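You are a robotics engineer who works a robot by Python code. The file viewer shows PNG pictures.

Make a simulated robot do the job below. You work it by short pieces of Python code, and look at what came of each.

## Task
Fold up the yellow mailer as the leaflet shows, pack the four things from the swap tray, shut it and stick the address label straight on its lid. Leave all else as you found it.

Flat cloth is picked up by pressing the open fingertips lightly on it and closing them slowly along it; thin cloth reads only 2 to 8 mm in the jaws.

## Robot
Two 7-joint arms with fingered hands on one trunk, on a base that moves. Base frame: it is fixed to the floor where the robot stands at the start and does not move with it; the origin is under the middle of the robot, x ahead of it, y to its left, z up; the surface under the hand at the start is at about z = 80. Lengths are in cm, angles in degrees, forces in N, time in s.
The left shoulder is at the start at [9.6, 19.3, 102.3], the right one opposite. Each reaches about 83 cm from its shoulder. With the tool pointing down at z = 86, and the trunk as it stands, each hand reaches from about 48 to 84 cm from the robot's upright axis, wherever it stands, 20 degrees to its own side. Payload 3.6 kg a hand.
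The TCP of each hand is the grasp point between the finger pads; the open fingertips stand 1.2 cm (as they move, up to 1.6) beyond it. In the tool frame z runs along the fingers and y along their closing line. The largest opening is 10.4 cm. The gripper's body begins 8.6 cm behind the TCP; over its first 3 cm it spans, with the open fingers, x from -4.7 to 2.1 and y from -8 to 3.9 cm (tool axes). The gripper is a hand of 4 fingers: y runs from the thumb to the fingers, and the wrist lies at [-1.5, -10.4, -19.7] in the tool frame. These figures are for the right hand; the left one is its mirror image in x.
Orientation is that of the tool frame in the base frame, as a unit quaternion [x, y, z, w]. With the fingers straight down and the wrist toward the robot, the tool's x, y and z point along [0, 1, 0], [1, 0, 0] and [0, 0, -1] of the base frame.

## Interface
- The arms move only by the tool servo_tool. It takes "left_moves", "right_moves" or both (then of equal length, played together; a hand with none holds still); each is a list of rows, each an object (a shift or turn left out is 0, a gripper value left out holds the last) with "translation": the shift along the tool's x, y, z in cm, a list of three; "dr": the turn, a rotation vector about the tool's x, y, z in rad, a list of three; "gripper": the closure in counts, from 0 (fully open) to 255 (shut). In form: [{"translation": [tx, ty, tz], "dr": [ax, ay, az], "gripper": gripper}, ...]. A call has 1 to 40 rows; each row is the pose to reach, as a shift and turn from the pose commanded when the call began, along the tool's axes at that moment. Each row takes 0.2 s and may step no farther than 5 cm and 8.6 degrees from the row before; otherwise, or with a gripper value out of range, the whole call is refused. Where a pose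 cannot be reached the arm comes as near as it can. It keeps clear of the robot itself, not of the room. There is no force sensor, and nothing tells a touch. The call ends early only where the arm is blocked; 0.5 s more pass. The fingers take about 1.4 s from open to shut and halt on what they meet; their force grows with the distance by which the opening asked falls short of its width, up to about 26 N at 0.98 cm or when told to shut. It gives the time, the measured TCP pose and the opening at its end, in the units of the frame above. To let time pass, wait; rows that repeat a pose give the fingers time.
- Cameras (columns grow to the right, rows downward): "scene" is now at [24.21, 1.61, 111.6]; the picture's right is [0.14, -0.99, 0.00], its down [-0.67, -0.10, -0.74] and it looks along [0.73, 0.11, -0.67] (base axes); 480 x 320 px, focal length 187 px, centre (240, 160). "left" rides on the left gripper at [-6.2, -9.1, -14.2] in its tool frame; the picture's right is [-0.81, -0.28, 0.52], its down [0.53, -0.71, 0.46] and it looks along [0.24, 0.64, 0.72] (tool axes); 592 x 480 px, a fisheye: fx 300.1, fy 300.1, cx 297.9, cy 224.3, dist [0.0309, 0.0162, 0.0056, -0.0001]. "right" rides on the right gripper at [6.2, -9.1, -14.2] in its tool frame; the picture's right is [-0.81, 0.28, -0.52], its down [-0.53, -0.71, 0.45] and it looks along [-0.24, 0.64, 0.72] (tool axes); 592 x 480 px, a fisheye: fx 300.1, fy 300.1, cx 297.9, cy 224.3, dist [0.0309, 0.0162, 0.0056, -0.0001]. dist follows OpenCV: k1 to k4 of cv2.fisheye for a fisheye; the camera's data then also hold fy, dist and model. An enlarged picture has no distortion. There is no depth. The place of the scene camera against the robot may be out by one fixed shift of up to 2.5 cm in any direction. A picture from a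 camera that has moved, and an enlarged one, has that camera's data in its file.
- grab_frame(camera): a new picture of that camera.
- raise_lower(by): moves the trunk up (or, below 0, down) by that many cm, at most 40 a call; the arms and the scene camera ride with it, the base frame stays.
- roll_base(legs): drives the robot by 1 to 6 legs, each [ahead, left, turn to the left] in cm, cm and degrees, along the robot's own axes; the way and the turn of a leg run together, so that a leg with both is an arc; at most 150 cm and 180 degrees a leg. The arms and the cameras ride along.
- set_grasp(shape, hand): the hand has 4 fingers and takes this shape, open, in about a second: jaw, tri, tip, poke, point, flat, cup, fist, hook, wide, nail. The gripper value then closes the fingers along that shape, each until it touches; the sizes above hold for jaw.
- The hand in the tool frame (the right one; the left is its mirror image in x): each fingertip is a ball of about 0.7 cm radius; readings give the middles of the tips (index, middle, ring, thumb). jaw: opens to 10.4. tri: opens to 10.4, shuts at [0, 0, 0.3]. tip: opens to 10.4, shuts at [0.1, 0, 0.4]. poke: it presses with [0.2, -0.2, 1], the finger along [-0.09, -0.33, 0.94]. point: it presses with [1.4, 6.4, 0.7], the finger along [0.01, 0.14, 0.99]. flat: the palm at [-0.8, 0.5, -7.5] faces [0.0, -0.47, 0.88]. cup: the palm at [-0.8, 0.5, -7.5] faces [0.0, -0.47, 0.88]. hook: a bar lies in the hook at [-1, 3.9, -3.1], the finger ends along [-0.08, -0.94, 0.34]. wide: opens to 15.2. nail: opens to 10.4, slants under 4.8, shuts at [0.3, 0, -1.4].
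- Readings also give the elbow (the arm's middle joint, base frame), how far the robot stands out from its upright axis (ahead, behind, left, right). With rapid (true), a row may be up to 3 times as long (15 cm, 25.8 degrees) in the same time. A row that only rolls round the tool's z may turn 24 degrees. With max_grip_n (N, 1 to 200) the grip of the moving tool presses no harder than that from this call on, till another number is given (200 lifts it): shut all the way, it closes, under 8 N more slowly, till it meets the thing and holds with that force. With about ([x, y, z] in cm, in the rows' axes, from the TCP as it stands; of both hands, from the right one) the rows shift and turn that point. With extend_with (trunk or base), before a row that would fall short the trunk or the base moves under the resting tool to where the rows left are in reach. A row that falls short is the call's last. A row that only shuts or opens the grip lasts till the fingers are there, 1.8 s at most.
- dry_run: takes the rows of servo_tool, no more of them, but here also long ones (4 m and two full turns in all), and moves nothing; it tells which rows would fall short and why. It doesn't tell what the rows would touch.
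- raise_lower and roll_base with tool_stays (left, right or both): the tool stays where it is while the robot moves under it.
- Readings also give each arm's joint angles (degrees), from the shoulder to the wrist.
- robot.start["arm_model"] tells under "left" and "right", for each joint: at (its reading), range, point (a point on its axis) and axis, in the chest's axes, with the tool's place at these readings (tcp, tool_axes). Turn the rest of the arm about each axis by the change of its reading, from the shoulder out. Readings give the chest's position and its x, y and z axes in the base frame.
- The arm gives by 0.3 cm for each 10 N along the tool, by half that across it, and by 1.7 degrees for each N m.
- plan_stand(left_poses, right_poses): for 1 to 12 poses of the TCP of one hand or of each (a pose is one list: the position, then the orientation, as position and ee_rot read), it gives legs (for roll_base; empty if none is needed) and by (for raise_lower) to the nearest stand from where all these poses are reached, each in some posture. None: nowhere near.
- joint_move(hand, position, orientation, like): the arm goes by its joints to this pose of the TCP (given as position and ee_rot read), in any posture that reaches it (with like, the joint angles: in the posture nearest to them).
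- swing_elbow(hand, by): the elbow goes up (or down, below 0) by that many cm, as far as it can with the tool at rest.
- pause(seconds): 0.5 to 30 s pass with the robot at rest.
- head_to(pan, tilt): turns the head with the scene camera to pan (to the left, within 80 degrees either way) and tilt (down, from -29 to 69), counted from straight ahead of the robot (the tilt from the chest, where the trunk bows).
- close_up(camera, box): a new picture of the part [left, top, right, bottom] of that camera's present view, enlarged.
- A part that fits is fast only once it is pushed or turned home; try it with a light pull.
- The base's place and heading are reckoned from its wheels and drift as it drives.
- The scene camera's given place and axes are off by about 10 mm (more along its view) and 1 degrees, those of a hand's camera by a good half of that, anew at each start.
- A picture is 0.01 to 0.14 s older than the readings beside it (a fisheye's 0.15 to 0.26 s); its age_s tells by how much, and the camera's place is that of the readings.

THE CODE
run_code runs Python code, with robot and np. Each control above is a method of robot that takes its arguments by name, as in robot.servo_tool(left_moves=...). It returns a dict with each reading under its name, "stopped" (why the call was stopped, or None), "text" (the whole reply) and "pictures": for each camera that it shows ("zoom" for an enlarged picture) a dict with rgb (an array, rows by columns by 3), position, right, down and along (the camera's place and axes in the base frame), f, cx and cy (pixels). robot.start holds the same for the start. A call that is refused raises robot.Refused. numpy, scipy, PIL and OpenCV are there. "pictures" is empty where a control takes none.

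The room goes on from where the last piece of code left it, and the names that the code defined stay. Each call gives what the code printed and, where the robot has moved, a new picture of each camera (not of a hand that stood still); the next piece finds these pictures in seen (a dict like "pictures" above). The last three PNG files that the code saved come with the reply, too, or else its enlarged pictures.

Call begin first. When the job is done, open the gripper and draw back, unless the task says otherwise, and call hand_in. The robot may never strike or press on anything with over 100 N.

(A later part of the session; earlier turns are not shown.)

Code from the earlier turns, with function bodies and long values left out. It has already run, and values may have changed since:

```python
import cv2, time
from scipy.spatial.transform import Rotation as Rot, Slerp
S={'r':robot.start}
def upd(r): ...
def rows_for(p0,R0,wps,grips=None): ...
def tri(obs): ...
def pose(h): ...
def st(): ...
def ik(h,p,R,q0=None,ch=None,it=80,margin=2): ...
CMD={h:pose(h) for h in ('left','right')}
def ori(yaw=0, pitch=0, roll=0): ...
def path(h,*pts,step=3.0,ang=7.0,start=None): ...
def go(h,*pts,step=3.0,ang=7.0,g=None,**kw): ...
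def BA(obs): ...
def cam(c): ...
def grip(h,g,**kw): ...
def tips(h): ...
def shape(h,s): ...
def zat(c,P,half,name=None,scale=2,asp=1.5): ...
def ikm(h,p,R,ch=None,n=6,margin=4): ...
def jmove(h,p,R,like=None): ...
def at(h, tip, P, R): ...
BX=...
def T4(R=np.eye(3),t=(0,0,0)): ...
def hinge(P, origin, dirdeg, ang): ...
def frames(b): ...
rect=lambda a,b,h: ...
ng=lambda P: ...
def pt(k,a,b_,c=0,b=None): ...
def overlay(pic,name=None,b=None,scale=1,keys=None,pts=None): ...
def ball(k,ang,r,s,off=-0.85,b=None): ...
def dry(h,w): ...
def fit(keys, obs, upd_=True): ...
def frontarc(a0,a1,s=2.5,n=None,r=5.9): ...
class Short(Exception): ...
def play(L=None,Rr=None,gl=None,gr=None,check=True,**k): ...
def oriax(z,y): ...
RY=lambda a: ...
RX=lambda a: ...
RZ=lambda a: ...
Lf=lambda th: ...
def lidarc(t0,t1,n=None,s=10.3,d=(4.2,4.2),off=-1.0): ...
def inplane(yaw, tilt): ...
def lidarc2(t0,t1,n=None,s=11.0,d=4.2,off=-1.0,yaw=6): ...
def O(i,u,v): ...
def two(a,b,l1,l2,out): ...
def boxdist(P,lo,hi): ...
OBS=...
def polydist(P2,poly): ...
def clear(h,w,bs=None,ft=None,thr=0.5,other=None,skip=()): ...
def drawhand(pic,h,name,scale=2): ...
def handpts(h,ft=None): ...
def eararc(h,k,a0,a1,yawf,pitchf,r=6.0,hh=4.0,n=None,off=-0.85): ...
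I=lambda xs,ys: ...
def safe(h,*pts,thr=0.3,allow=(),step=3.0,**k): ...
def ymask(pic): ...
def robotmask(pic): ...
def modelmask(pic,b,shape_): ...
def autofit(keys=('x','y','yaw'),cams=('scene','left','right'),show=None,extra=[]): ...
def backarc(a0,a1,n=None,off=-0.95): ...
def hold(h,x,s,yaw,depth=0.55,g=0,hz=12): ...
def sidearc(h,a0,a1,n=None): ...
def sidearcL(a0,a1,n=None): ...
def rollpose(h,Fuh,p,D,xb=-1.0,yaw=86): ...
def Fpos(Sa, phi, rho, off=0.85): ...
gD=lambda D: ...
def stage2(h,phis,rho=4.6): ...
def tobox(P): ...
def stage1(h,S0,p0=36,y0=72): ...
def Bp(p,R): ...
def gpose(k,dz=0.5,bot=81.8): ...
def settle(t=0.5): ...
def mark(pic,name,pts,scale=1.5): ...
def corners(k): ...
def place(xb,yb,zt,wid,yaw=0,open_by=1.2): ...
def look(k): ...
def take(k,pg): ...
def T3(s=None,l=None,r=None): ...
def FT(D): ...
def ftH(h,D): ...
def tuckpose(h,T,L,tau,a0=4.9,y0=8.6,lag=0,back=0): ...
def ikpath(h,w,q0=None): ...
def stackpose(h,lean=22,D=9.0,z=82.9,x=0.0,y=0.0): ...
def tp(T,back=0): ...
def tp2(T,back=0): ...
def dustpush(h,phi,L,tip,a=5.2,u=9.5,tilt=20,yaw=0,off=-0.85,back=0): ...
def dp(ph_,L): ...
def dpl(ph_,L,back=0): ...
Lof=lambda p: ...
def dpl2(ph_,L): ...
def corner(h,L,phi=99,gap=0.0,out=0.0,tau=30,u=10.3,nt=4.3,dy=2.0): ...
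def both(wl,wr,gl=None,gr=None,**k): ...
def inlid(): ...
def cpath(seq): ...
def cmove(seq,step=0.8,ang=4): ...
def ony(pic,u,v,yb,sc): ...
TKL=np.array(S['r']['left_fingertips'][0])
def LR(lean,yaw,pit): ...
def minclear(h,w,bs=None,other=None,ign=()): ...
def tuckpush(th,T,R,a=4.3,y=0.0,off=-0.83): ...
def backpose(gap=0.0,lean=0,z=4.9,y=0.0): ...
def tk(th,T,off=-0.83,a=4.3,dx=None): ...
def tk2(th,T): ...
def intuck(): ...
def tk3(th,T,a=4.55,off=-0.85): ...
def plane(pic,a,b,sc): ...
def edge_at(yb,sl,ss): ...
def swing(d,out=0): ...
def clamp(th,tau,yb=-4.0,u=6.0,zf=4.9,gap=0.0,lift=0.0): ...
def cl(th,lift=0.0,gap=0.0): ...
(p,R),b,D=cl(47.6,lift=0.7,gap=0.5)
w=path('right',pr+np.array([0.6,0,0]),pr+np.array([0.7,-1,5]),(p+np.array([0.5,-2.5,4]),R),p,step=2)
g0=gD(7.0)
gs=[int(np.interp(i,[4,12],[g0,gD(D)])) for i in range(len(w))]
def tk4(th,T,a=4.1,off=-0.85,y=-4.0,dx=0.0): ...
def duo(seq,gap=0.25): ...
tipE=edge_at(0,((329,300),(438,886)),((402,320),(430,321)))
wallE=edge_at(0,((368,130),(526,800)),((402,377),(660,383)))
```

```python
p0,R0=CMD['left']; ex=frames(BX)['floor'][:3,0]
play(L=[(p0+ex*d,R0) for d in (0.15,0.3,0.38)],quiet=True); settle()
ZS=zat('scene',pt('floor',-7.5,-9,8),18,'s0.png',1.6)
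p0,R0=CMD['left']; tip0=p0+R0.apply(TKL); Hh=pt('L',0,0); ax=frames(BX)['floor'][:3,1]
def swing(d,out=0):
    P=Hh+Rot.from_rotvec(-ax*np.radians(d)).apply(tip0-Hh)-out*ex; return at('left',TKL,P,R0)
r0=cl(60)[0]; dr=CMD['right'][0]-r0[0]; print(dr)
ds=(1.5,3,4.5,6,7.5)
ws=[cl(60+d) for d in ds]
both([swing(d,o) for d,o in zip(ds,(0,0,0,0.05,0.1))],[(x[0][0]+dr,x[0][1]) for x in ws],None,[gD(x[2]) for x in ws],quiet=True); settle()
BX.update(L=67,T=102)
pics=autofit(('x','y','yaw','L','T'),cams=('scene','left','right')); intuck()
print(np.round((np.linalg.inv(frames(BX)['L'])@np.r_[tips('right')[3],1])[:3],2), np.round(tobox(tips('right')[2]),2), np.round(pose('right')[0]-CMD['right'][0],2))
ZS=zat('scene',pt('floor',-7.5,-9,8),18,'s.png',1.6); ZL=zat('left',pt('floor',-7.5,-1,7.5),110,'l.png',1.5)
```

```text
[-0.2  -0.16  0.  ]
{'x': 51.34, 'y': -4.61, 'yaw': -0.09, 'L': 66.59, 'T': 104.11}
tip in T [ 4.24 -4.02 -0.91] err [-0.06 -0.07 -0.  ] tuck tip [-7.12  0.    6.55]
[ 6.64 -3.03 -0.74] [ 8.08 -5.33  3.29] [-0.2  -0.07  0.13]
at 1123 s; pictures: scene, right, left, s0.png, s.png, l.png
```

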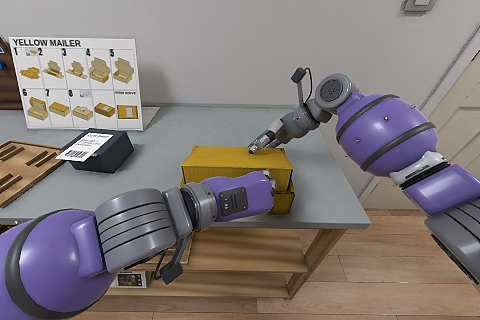

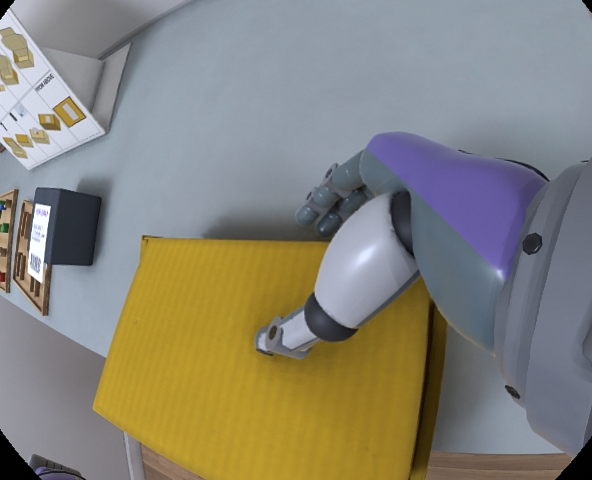

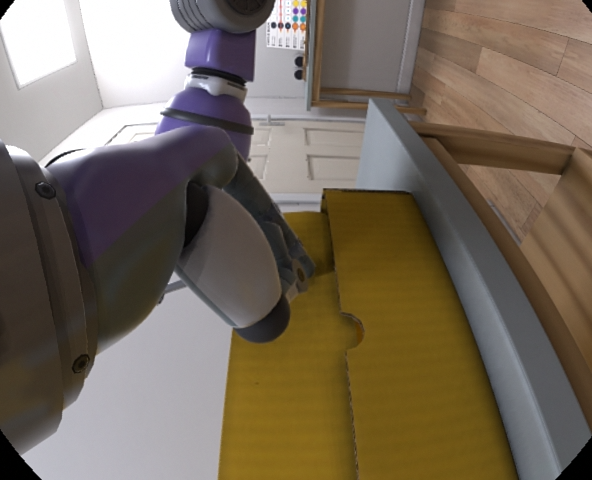

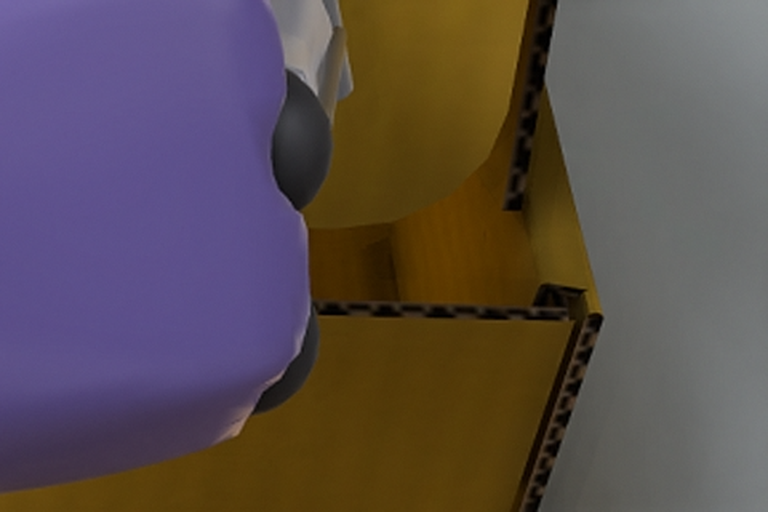

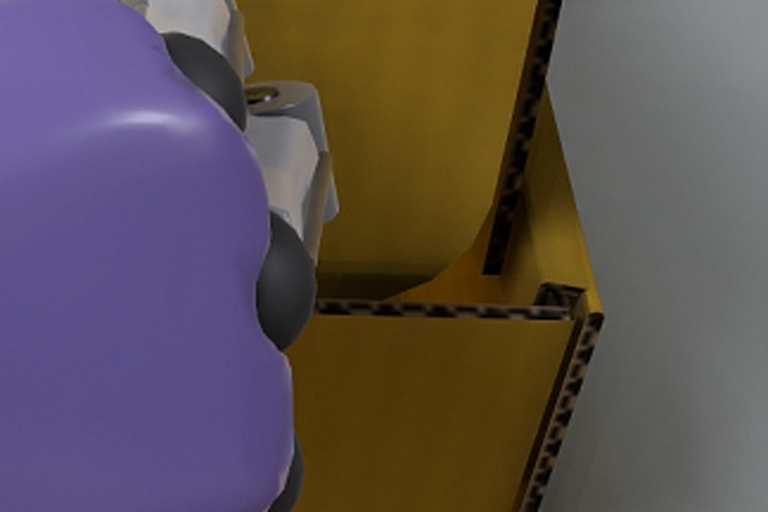

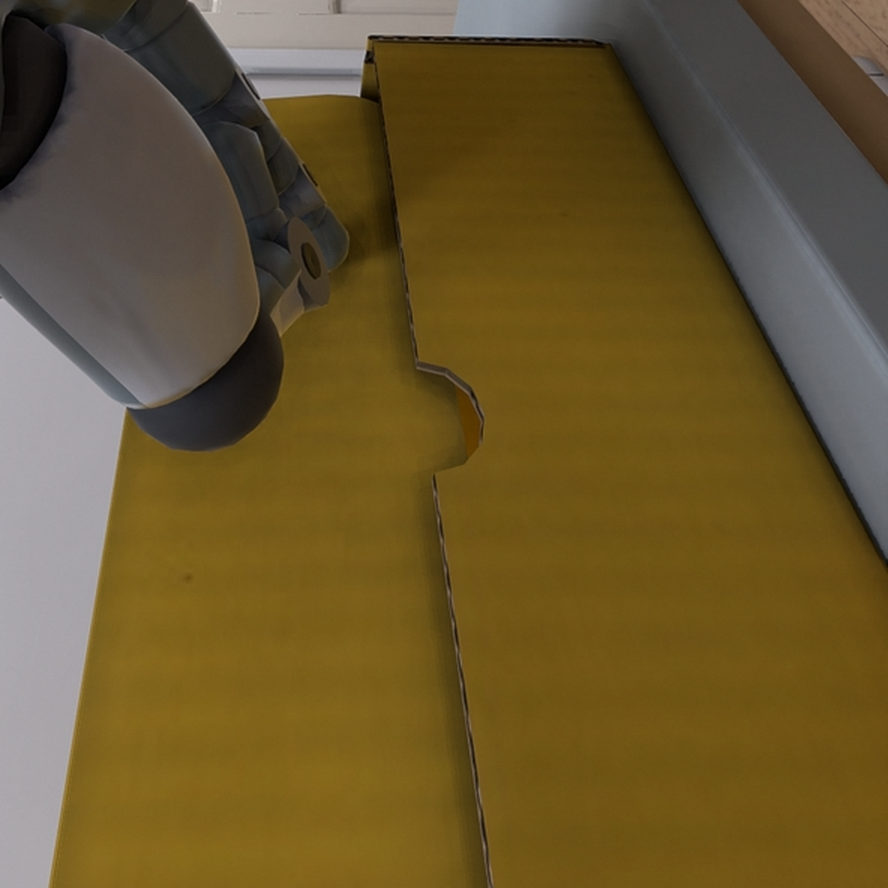

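```python
ws=[cl(60+d) for d in (9,10.3)]
both([swing(9,0.2),swing(10.3,0.35)],[(x[0][0]+dr,x[0][1]) for x in ws],None,[gD(x[2]) for x in ws],quiet=True)
p0,R0=CMD['left']
go('left',p0-ex*1.2+np.array([0,0,0.3]),p0-ex*2.2+np.array([0,1,3]),step=0.8,quiet=True)
ws=[cl(th) for th in (72,74,76,78)]
clear('right',[(x[0][0]+dr,x[0][1]) for x in ws],[x[1] for x in ws],thr=0.6)
play(Rr=[(x[0][0]+dr,x[0][1]) for x in ws],gr=[gD(x[2]) for x in ws],quiet=True); settle()
BX.update(L=76,T=96)
pics=autofit(('x','y','yaw','L'),cams=('scene','left','right'),show=('scene','left'))
print(np.round((np.linalg.inv(frames(BX)['L'])@np.r_[tips('right')[3],1])[:3],2), np.round(tobox(tips('right')[2]),2), np.round(pose('right')[0]-CMD['right'][0],2))
```

```text
right 4 rows; near: {'B/middle': (0.3, 1), 'B/ring': (-0.1, 1), 'B/palm': (0.3, 3), 'L/thumb': (0.1, 1), 'SR/palm': (0.4, 3), 'eBR/palm': (0.5, 3), 'L/palm': (0.5, 3)}
{'x': 51.17, 'y': -4.58, 'yaw': -0.92, 'L': 76.79}
[ 6.61 -3.45 -0.83] [ 8.48 -5.16  2.99] [-0.1  -0.09  0.03]
at 1127 s; pictures: scene, right, left, fit.png
```

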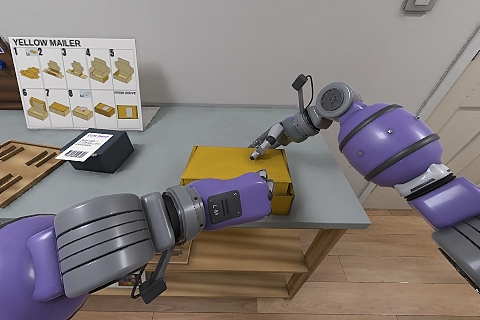

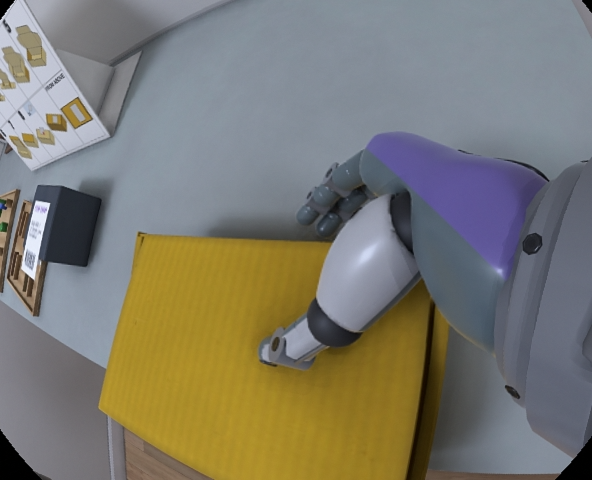

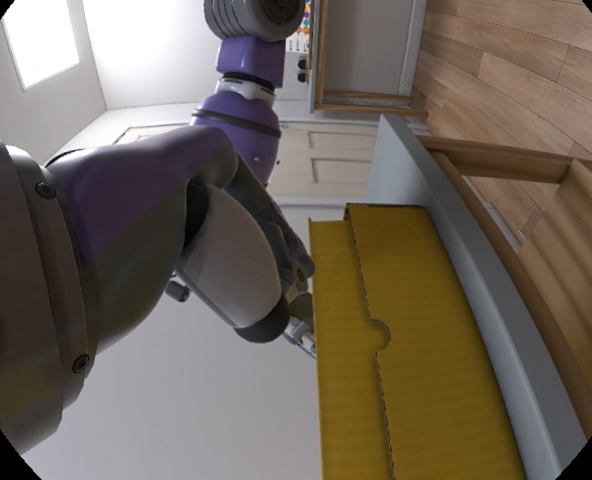

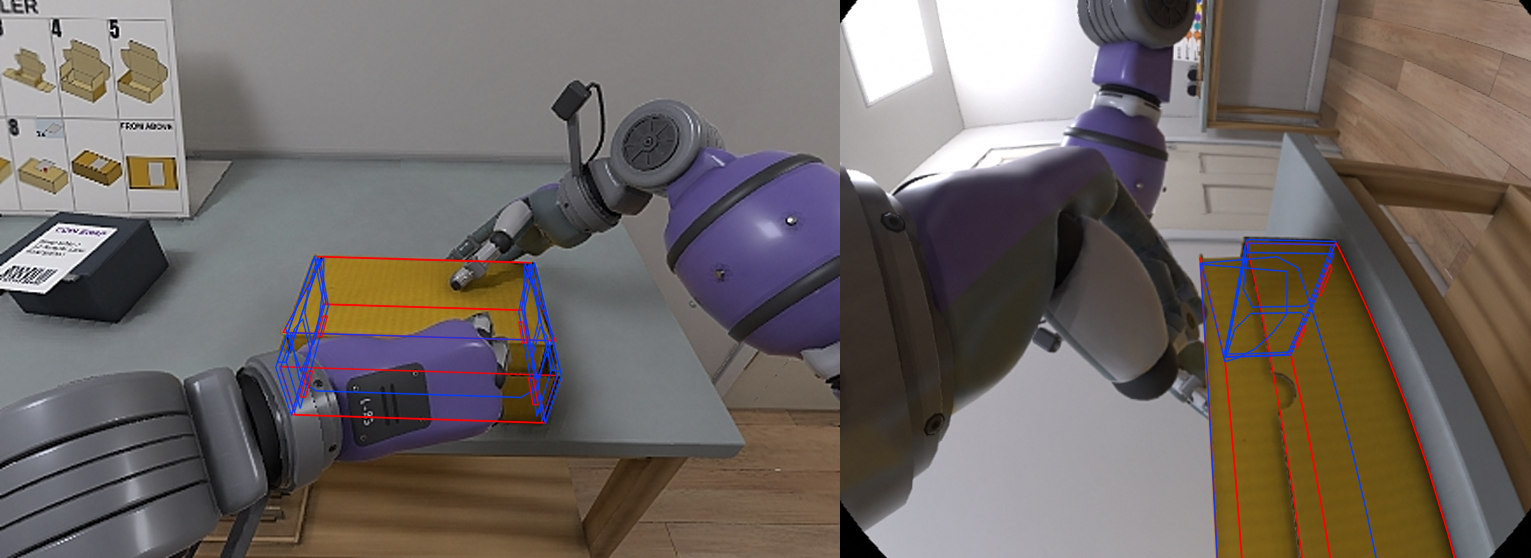

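```python
Rp=LR(18,-70,15)
def lidpress(th,off=-0.83,u=13.4,y=1.5):
    b=dict(BX); b.update(L=th,T=np.interp(th,[77,90],[96,90])); return at('left',TKL,pt('L',u,y,off,b),Rp),b
p0,R0=CMD['left']
w=path('left',p0+np.array([0.5,3,4]),lidpress(77,off=-3.0)[0],lidpress(77,off=-1.1)[0],step=1.5)
res=clear('left',w,thr=0.8)
ws=[lidpress(th) for th in (79,81,83,85,87,88.5,90)]; clear('left',[x[0] for x in ws],[x[1] for x in ws],thr=0.8)
play(L=w,quiet=True)
for x in ws:
    play(L=[x[0]],quiet=True); e=pose('left')[0]-CMD['left'][0]; print(round(x[1]['L'],1),np.round(e,2),np.round(tobox(tips('left')[0]),2))
    if e[2]>0.9: break
settle(); zat('left',pt('floor',-7.5,3,7.5),120,'l.png',1.3)
```

```text
left 12 rows; near: {'L/index': (0.3, 11), 'L/thumb': (0.8, 11), 'T/thumb': (0.8, 11)}
left 7 rows; near: {'L/index': (0.1, 6), 'L/thumb': (0.6, 0), 'T/thumb': (0.6, 0)}
79 [-0.05 -0.05  0.03] [-5.3   1.33 10.76]
81 [ 0.   -0.05 -0.06] [-5.38  1.41 10.19]
83 [ 0.01 -0.12  0.01] [-5.41  1.23  9.84]
85 [ 0.   -0.2   0.04] [-5.49  1.15  9.41]
87 [-0.09 -0.16 -0.03] [-5.65  1.2   8.88]
88.5 [-0.09 -0.23 -0.16] [-5.66  1.25  8.41]
90 [-0.03 -0.1   0.17] [-5.64  1.38  8.39]
at 1135 s; pictures: scene, right, left, l.png
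```

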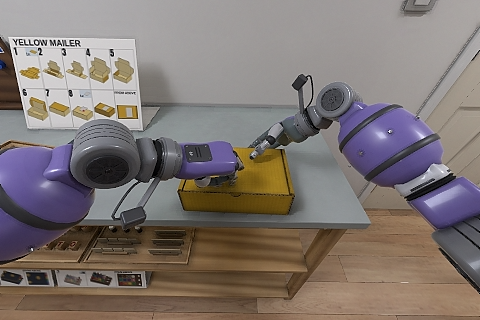

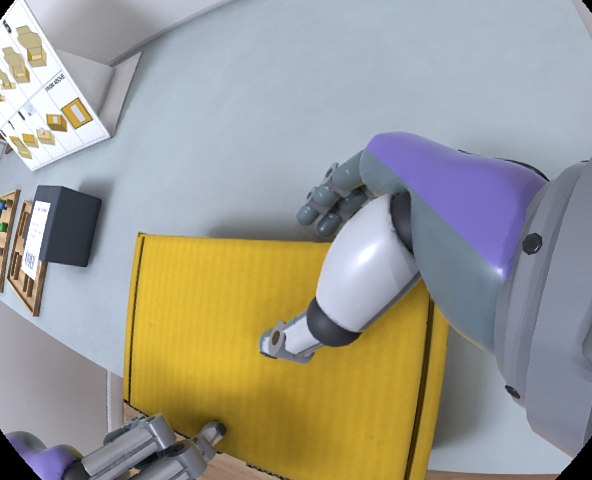

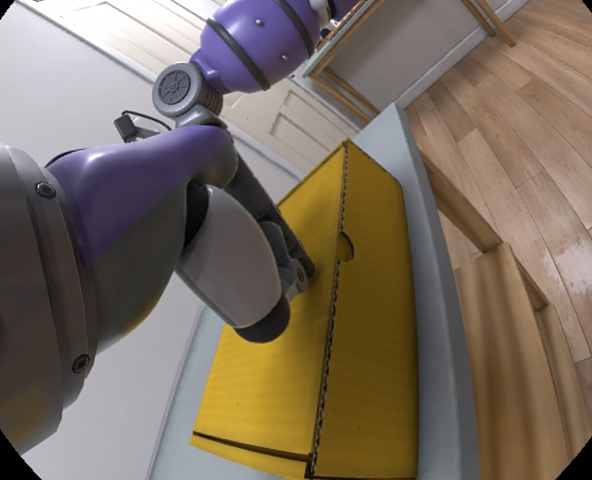

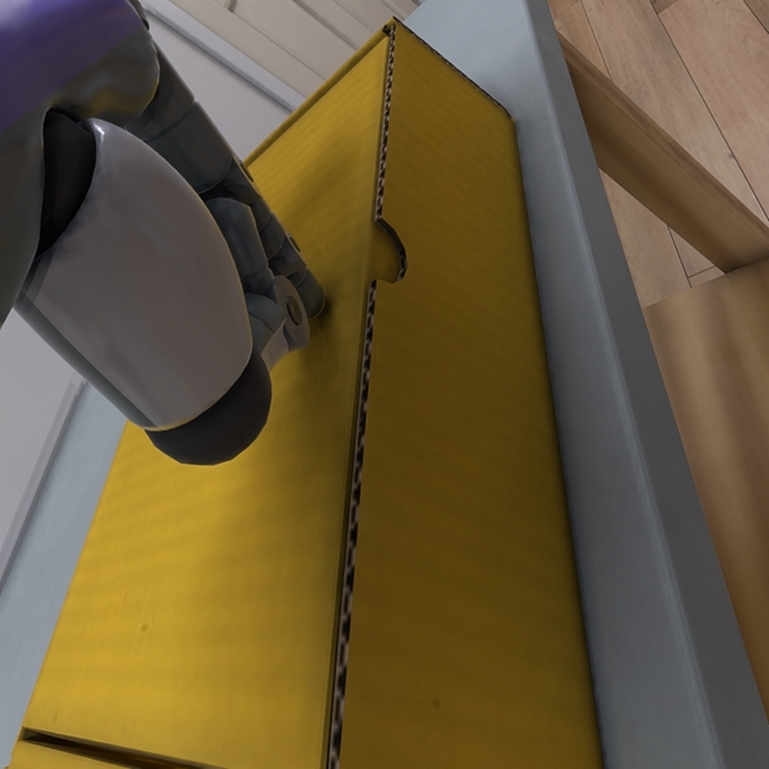

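```python
p0,R0=CMD['left']
for d in (0.25,0.5):
    play(L=[(p0-np.array([0,0,d]),R0)],quiet=True); e=pose('left')[0]-CMD['left'][0]; print(d,np.round(e,2),np.round(tobox(tips('left')[0]),2))
upd(robot.pause(seconds=4))
zat('left',pt('floor',-7.5,3,7.5),120,'l0.png',1.2)
go('left',p0+np.array([0,0,0.6]),step=0.3,quiet=True); go('left',p0+np.array([0,0,3]),quiet=True); upd(robot.pause(seconds=4))
zat('left',pt('floor',-7.5,3,7.5),120,'l.png',1.2)
```

```text
0.25 [ 0.04 -0.22 -0.02] [-5.57  1.26  7.95]
0.5 [-0.03 -0.09  0.14] [-5.63  1.39  7.86]
at 1146 s; pictures: scene, left, l0.png, l.png
```

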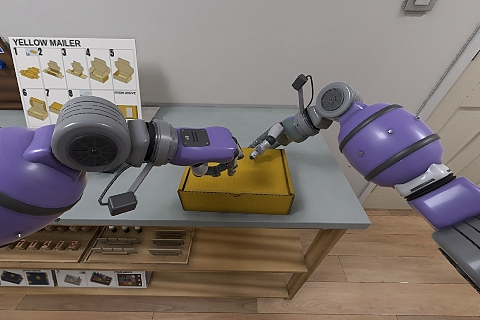

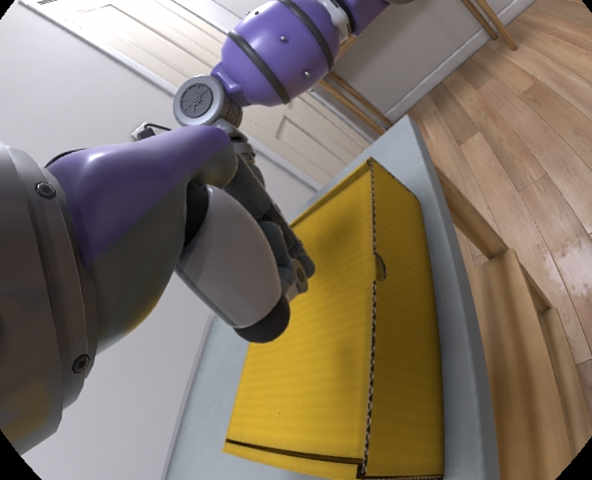

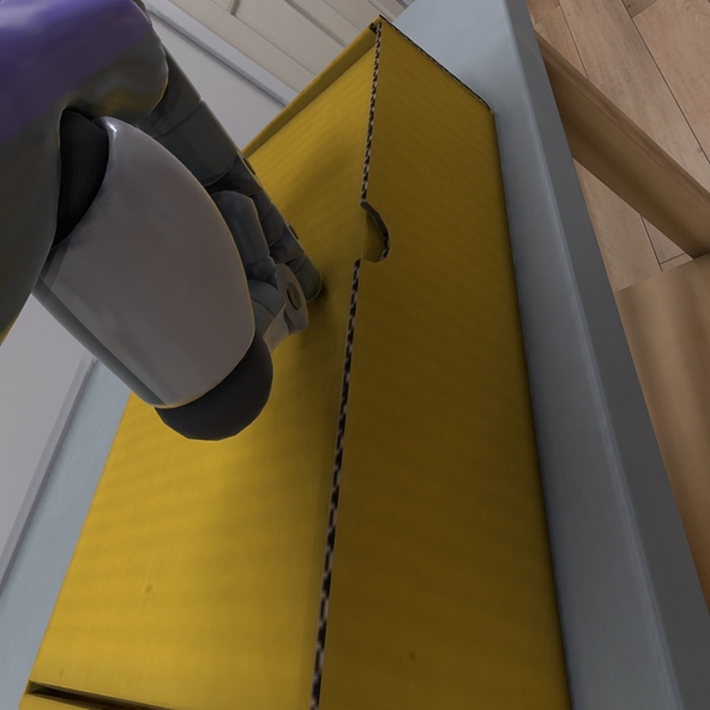

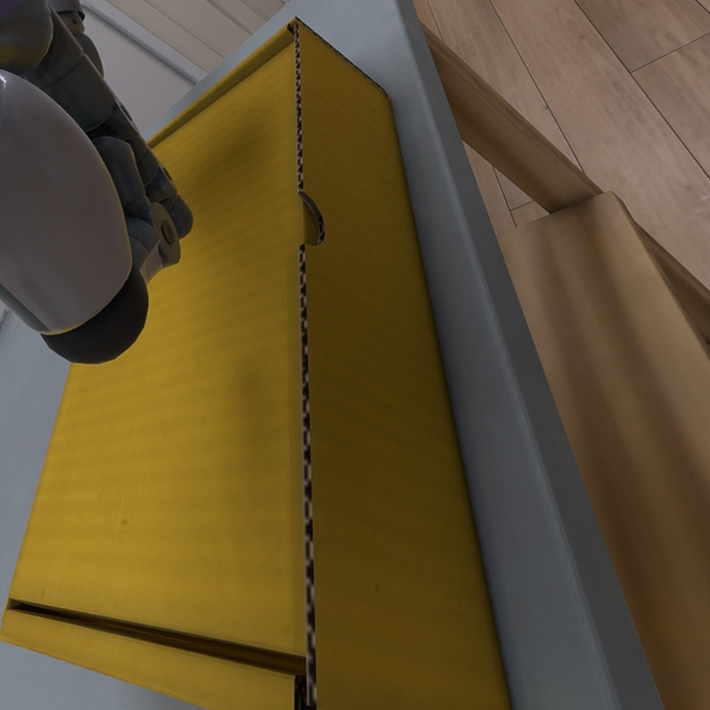

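```python
BX.update(L=91,T=90)
pr,Rr_=CMD['right']
safe('right',pr+np.array([0.6,-0.5,1.5]),pr+np.array([0.3,-5,6]),(np.array([52,-26,99]),ori(55,10)),quiet=True,thr=-0.05,step=2)
safe('left',(np.array([47,6,99]),ori(-50,10)),(np.array([46,16,100]),ori(-30,0)),quiet=True); settle(1.0)
pics=autofit(('x','y','yaw'),show=('scene','left')); st()
zat('scene',pt('floor',0,0,5),45,'s.png',1.8)
```

```text
right 18 rows; near: {}
left 9 rows; near: {}
{'x': 51.3, 'y': -4.38, 'yaw': -1.71}
left [ 46.21  15.79 100.06] y [ 0.86 -0.5  -0.  ] z [-0. -0. -1.] w 0.0 poke J [93.9, 56.8, -39.8, 116.8, 74.7, -85.3, 19.5] elb [ 20.34  40.61 105.68]
right [ 51.91 -26.11  99.01] y [0.57 0.81 0.17] z [ 0.1   0.14 -0.98] w 7.43 jaw J [86.4, 51.4, -29.0, 94.6, 89.5, -79.4, -25.0] elb [ 21.65 -46.5  102.25]
t 1153.6 base [-0.91, -29.26, 17.3] trunk [-35.4, 18.3] chest [  1.26  -3.93 113.23]
at 1154 s; pictures: scene, right, left, fit.png, s.png
```

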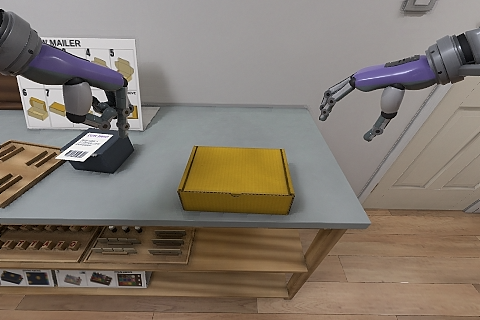

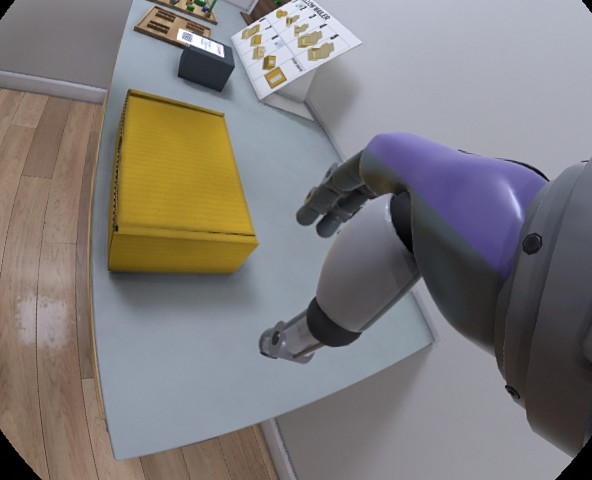

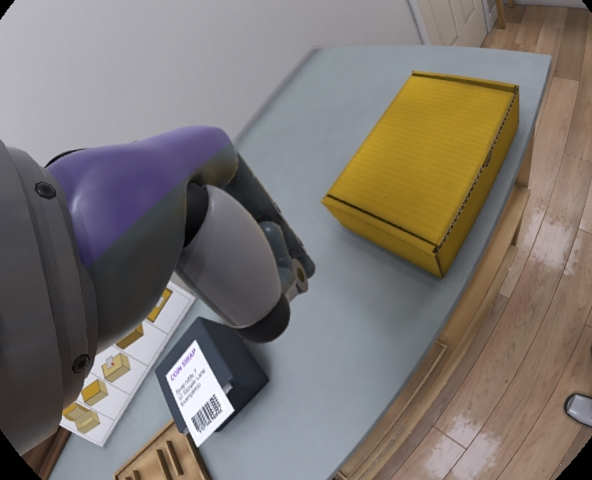

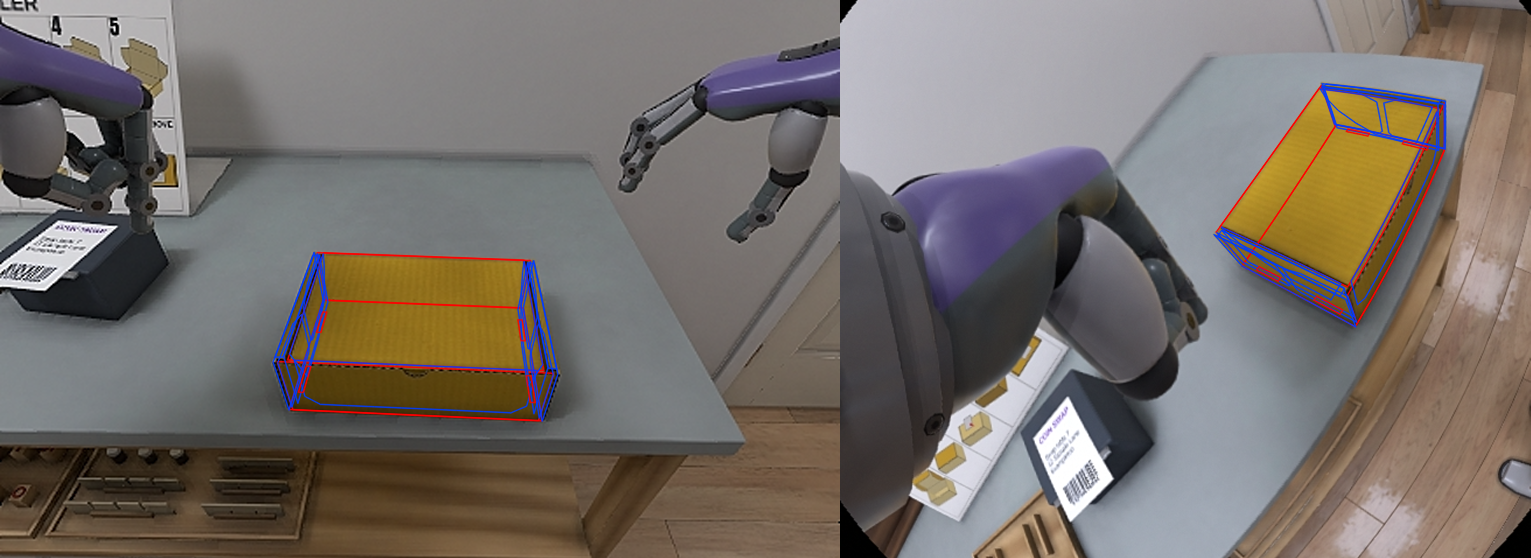

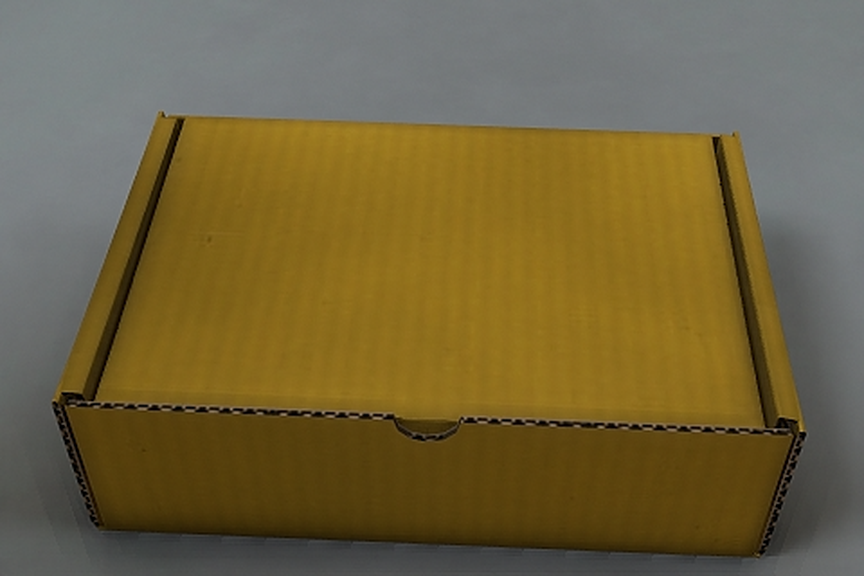

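```python
src=np.float32([[686,397],[921,293],[922,437],[699,523]]); dst=np.float32([[-12.28,7.83],[12.28,7.83],[12.28,-7.83],[-12.28,-7.83]])
Hm=cv2.getPerspectiveTransform(src,dst); q=cv2.perspectiveTransform(np.float32([[[781,372],[856,341],[859,444],[789,472]]]),Hm)[0]; print(np.round(q,2),q.mean(0))
upd(robot.head_to(pan=42,tilt=42))
safe('left',(np.array([44,24,97]),ori(-30,15)),(np.array([43,43,92]),ori(5,30)),quiet=True,thr=1.5); settle(0.8); st()
A1=zat('left',[56,36,87.5],110,'l.png',1.6); SA=zat('scene',[58,36,87],24,'s.png',2)
```

```text
[[-1.88  5.97]
 [ 5.89  5.79]
 [ 5.85 -5.81]
 [-1.71 -5.87]] [2.04 0.02]
left 10 rows; near: {}
left [43.09 43.11 91.96] y [0.86 0.07 0.5 ] z [ 0.5   0.04 -0.87] w 0.0 poke J [106.4, 106.4, -95.1, 118.5, 10.8, -16.6, 79.8] elb [ -3.18  45.95 113.31]
right [ 51.91 -26.11  99.01] y [0.57 0.81 0.17] z [ 0.1   0.14 -0.98] w 7.43 jaw J [86.4, 51.4, -29.0, 94.6, 89.5, -79.4, -25.0] elb [ 21.65 -46.5  102.25]
t 1158.3 base [-0.91, -29.26, 17.3] trunk [-35.4, 18.3] chest [  1.25  -3.93 113.24]
at 1158 s; pictures: scene, left, l.png, s.png
```

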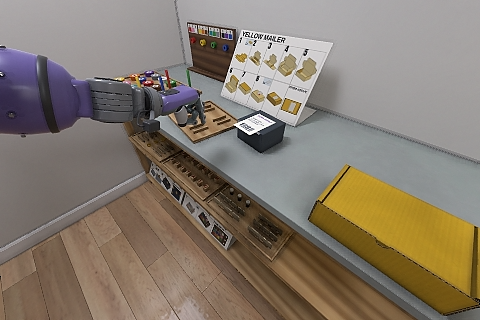

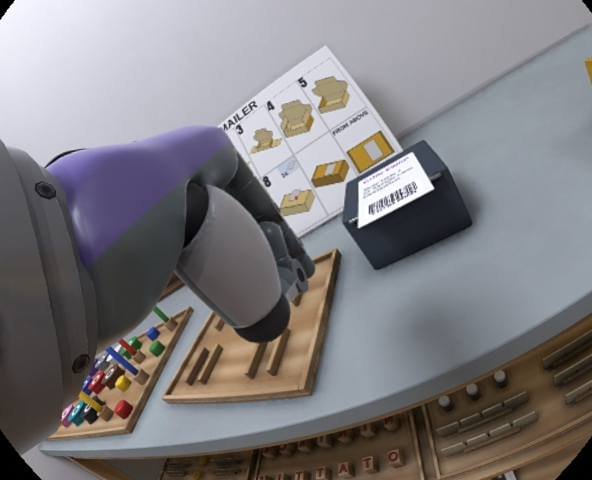

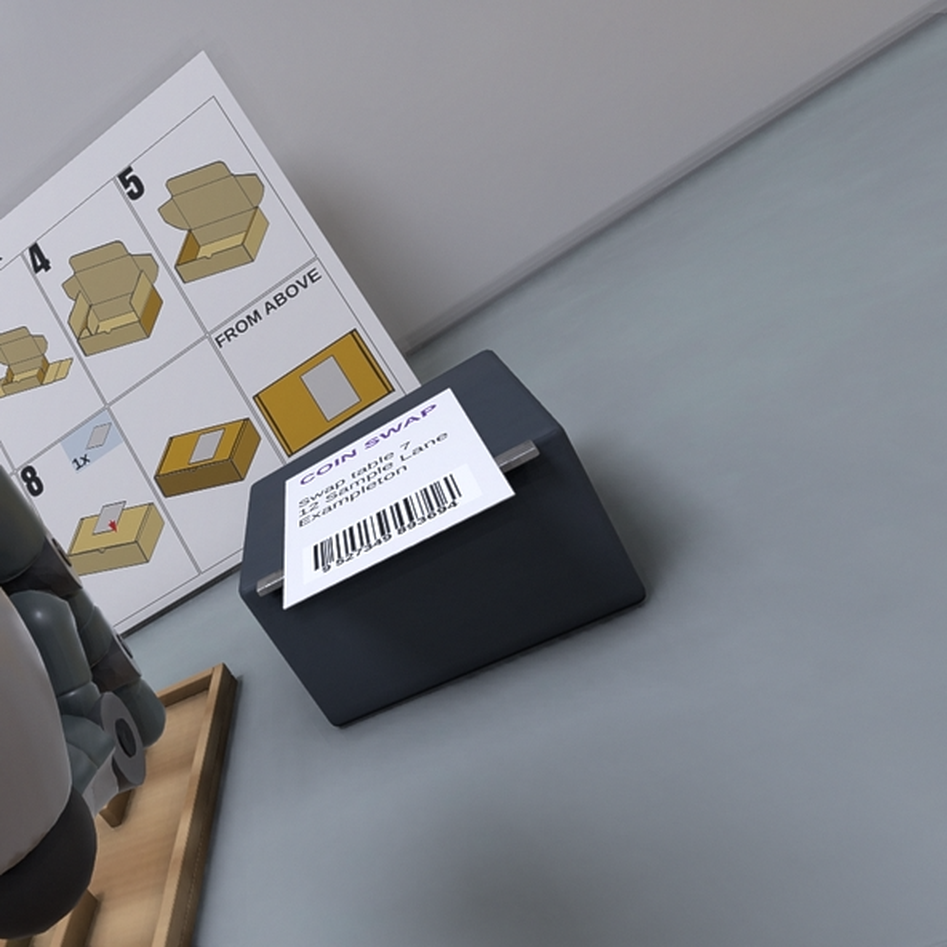

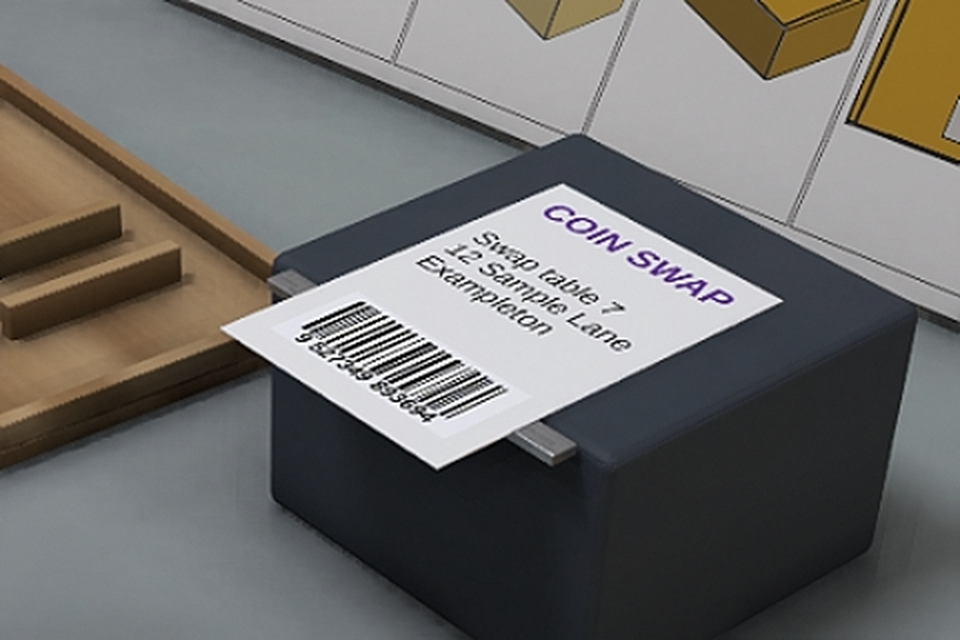

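```python
safe('left',(np.array([52,47,98]),ori(0,0)),quiet=True,thr=1.5); settle(0.8)
A2=zat('left',[58,36,87.5],110,'l.png',1.6)
```

```text
left 5 rows; near: {}
at 1161 s; pictures: scene, left, l.png
```

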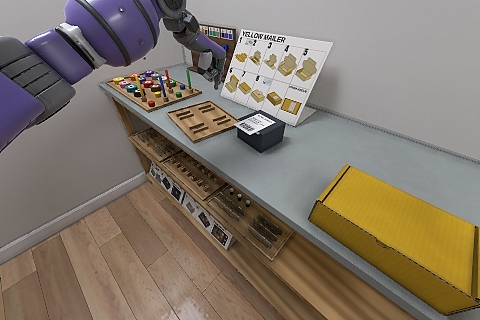

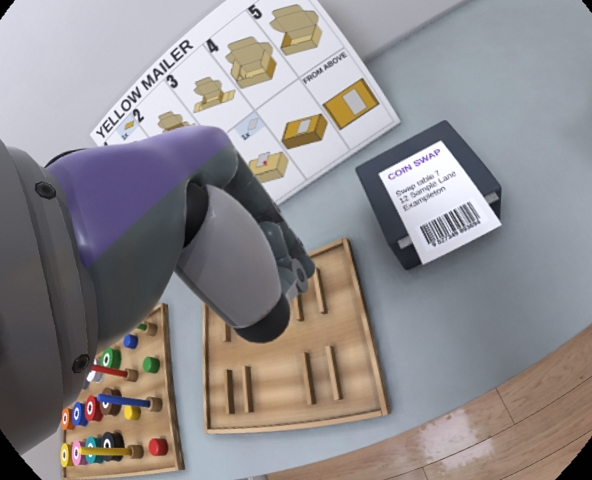

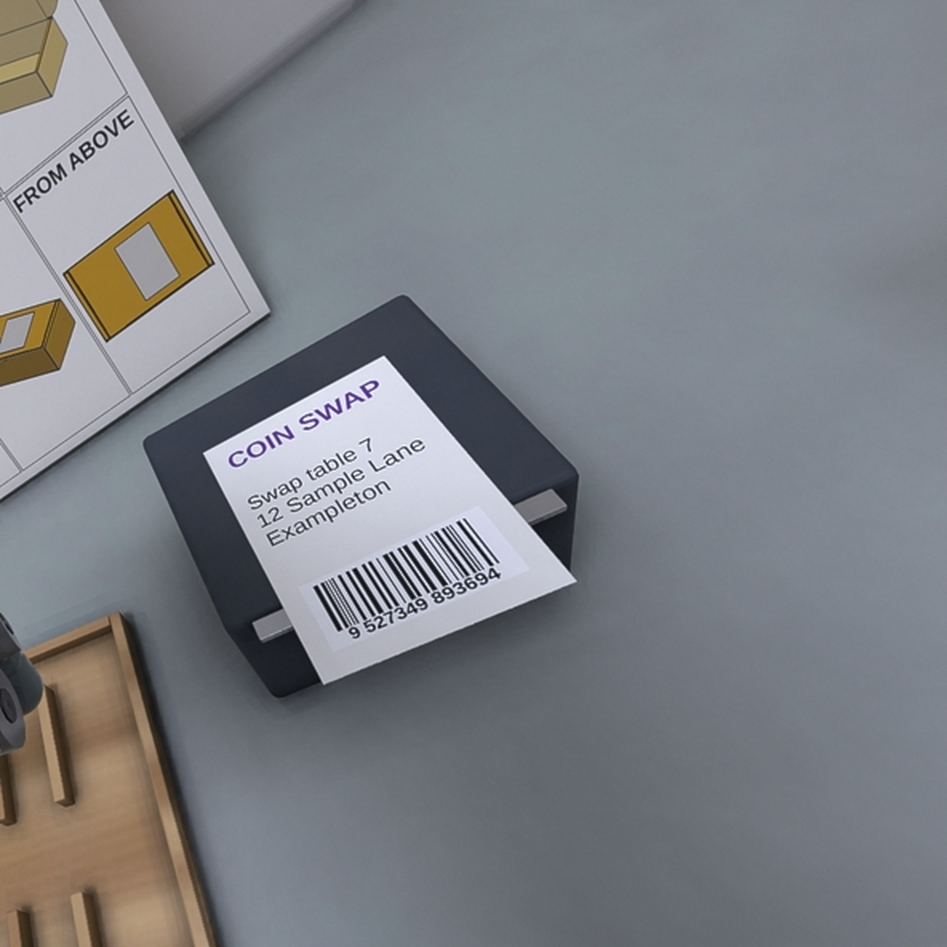

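```python
def TT(a1,a2,s):
    o=[]
    for pic,q,sc in ((A1,a1,1.6),(A2,a2,1.6),(SA,s,2)):
        if q: o.append((pic,(q[0]+.5)/sc-.5,(q[1]+.5)/sc-.5))
    P,r=tri(o); P2=tri(o[:2])[0] if a1 and a2 else P
    return P,np.round(r,2),np.round(P2,2)
LB={}
for n,a in dict(RL=((287,478),(204,452),(562,183)),RR=((450,388),(384,356),(783,300)),FR=((514,495),(577,581),(438,469)),FL=((283,608),(323,685),(220,328)),
   barL=((258,589),(261,637),(268,281)),barR=((538,450),(566,506),(553,459)),baseL=((336,727),(277,699),(274,503))).items():
    P,r,P2=TT(*a); LB[n]=P; print(n,np.round(P,2),r,P2)
ex_=(LB['RL']+LB['RR']-LB['FL']-LB['FR'])/2; ey2=(LB['RL']+LB['FL']-LB['RR']-LB['FR'])/2
print(np.linalg.norm(ex_),np.linalg.norm(ey2),np.degrees(np.arctan2(ex_[1],ex_[0])),np.degrees(np.arctan2(-ey2[0],ey2[1])))
Fm=(LB['FL']+LB['FR'])/2; print(Fm,'overhang past bar',((LB['barL']+LB['barR'])/2-Fm)@ex_/np.linalg.norm(ex_), 'body',(LB['baseL']-Fm)@ex_/np.linalg.norm(ex_))
```

```text
RL [64.26 38.9  87.56] [0.15 0.14 0.13] [63.89 38.95 87.81]
RR [63.43 31.42 87.45] [0.12 0.15 0.12] [63.06 31.57 87.68]
FR [52.14 32.79 87.44] [0.13 0.14 0.14] [51.91 32.91 87.67]
FL [53.01 40.35 87.49] [0.15 0.14 0.17] [52.77 40.4  87.73]
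barL [55.6  41.17 87.39] [0.15 0.09 0.14] [55.39 41.2  87.62]
barR [54.41 31.31 87.28] [0.1  0.12 0.11] [54.2  31.43 87.46]
baseL [56.64 41.98 79.91] [0.2  0.18 0.2 ] [56.27 42.01 80.36]
11.357405095690137 7.568121814442019 -7.12672148953365 -6.468852844076156
[52.58 36.57 87.47] overhang past bar 2.4505578698960995 body 3.3407911230609835
at 1161 s; pictures: none, as the robot has not moved
```

```python
shape('left','tri'); grip('left',gD(4.6)); print(S['r']['left_fingertips'])
LY=-6.8; eL=np.array([np.cos(np.radians(LY)),np.sin(np.radians(LY)),0]); Fm=np.array([52.45,36.62,87.6])
OBS['dispenser']=([55.2,28.6,80],[67,42.2,87.5]); OBS.pop('label',None)
def lpose(beta,back=0,depth=1.25,dz=0): return at('left',[0,0,0.3],Fm+eL*(depth-back)+np.array([0,0,dz]),ori(LY,90-beta))
def ppose(beta,z=89.6,yb=-2.0,xb=-4.3):
    P=pt('floor',xb,yb,0); P[2]=z; return at('left',[0,0,0.3],P,ori(BX['yaw'],90-beta))
for beta in (20,28,36):
    w=[lpose(beta,6),lpose(beta),lpose(beta,dz=6)]; o=ikpath('left',w,S['r']['left_joint angles'])
    print(beta,max(round(x[1],1) for x in o),np.round(o[1][0]),minclear('left',w))
    for sh in ((0,0),(-5,-10),(-5,-20)):
        p,R=ppose(beta); q,e,a=ik('left',p-np.array([*sh,0]),R,o[1][0],it=150); print('   place',sh,round(e,1),round(a,1),np.round(q))
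    print('   ',minclear('left',[ppose(beta)]))
```

```text
left at [52.17 47.   98.02] err [0.17 0.   0.02] 0.3 deg w 3.3
[[-0.94, 2.36, 0.43], [0.94, 2.35, 0.32], [2.47, -0.7, -5.55], [0.04, -2.35, 0.29]]
20 0.0 [ 68.  74. -77.  89.  87.  57. -10.] [(1.6, ('dispenser', 'thumb')), (1.7, ('dispenser', 'index'))]
   place (0, 0) 0.0 0.0 [ 64.  22. -81. 112. 109.  80. -91.]
   place (-5, -10) 0.0 0.0 [ 67.  38. -77. 113. 113.  72. -79.]
   place (-5, -20) 0.0 0.0 [ 66.  55. -75. 116. 112.  68. -66.]
    [(-1.1, ('F', 'thumb')), (-0.9, ('L', 'thumb'))]
28 0.0 [ 70.  79. -77.  94.  92.  47. -14.] [(1.5, ('dispenser', 'index')), (1.5, ('dispenser', 'middle'))]
   place (0, 0) 0.0 0.0 [ 68.  22. -82. 117. 121.  84. -97.]
   place (-5, -10) 0.0 0.0 [ 71.  40. -78. 118. 127.  74. -86.]
   place (-5, -20) 0.0 0.0 [ 70.  57. -76. 121. 125.  66. -73.]
    [(-0.9, ('L', 'thumb')), (-0.8, ('T', 'thumb'))]
36 0.0 [ 73.  82. -77.  98.  99.  36. -18.] [(1.2, ('dispenser', 'index')), (1.3, ('dispenser', 'middle'))]
   place (0, 0) 0.0 0.0 [  74.   22.  -84.  121.  134.   89. -100.]
   place (-5, -10) 0.0 0.0 [ 77.  41. -80. 122. 140.  76. -90.]
   place (-5, -20) 0.0 0.0 [ 75.  59. -78. 125. 140.  65. -79.]
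    [(-0.9, ('F', 'thumb')), (-0.6, ('L', 'thumb'))]
at 1163 s; pictures: scene, left
```

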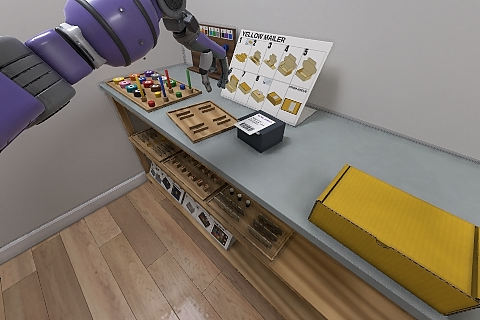

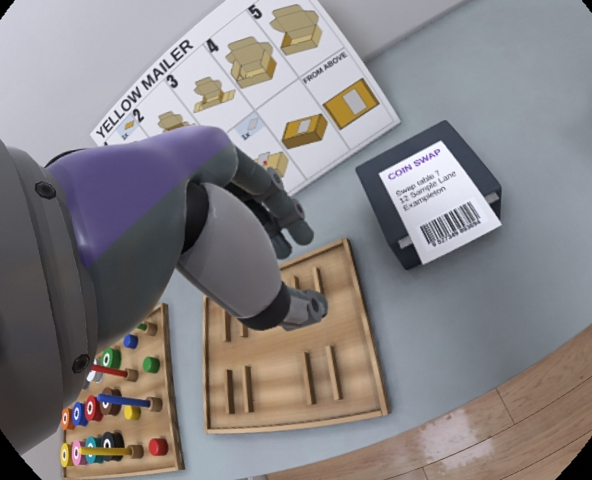

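```python
BETA=24
p,R=lpose(BETA,6)
w=path('left',(np.array([47,40,98]),ori(LY,30)),(p+np.array([0,0,6]),R),p,lpose(BETA,3)[0])
res=clear('left',w,thr=1.5); print(robot.dry_run(left_moves=rows_for(*CMD['left'],w))['text'][:300])
play(L=w,quiet=True); settle(); st()
mark(zat('scene',[53,36,87],22),'s.png',list(tips('left'))+[LB[k] for k in ('FL','FR')],2)
```

```text
left 14 rows; near: {}
every row is in reach
left fingertips at the last pose, as now bent (base frame): [[41.3, 25.3, 89.6], [40.9, 27.0, 89.7], [34.2, 27.4, 89.3], [39.2, 25.8, 85.4]]
left [50.38 36.67 87.73] y [ 0.41 -0.05  0.91] z [ 0.91 -0.11 -0.41] w 3.28 tri J [29.8, 15.4, 34.1, 96.4, 108.0, -37.5, -84.8] elb [ 4.71 25.09 82.21]
right [ 51.9  -26.12  99.01] y [0.57 0.81 0.17] z [ 0.1   0.14 -0.98] w 7.43 jaw J [86.5, 51.4, -29.0, 94.6, 89.5, -79.5, -24.9] elb [ 21.59 -46.58 102.28]
t 1167.8 base [-0.91, -29.26, 17.3] trunk [-35.4, 18.3] chest [  1.38  -3.93 113.14]
at 1168 s; pictures: scene, left, s.png
```

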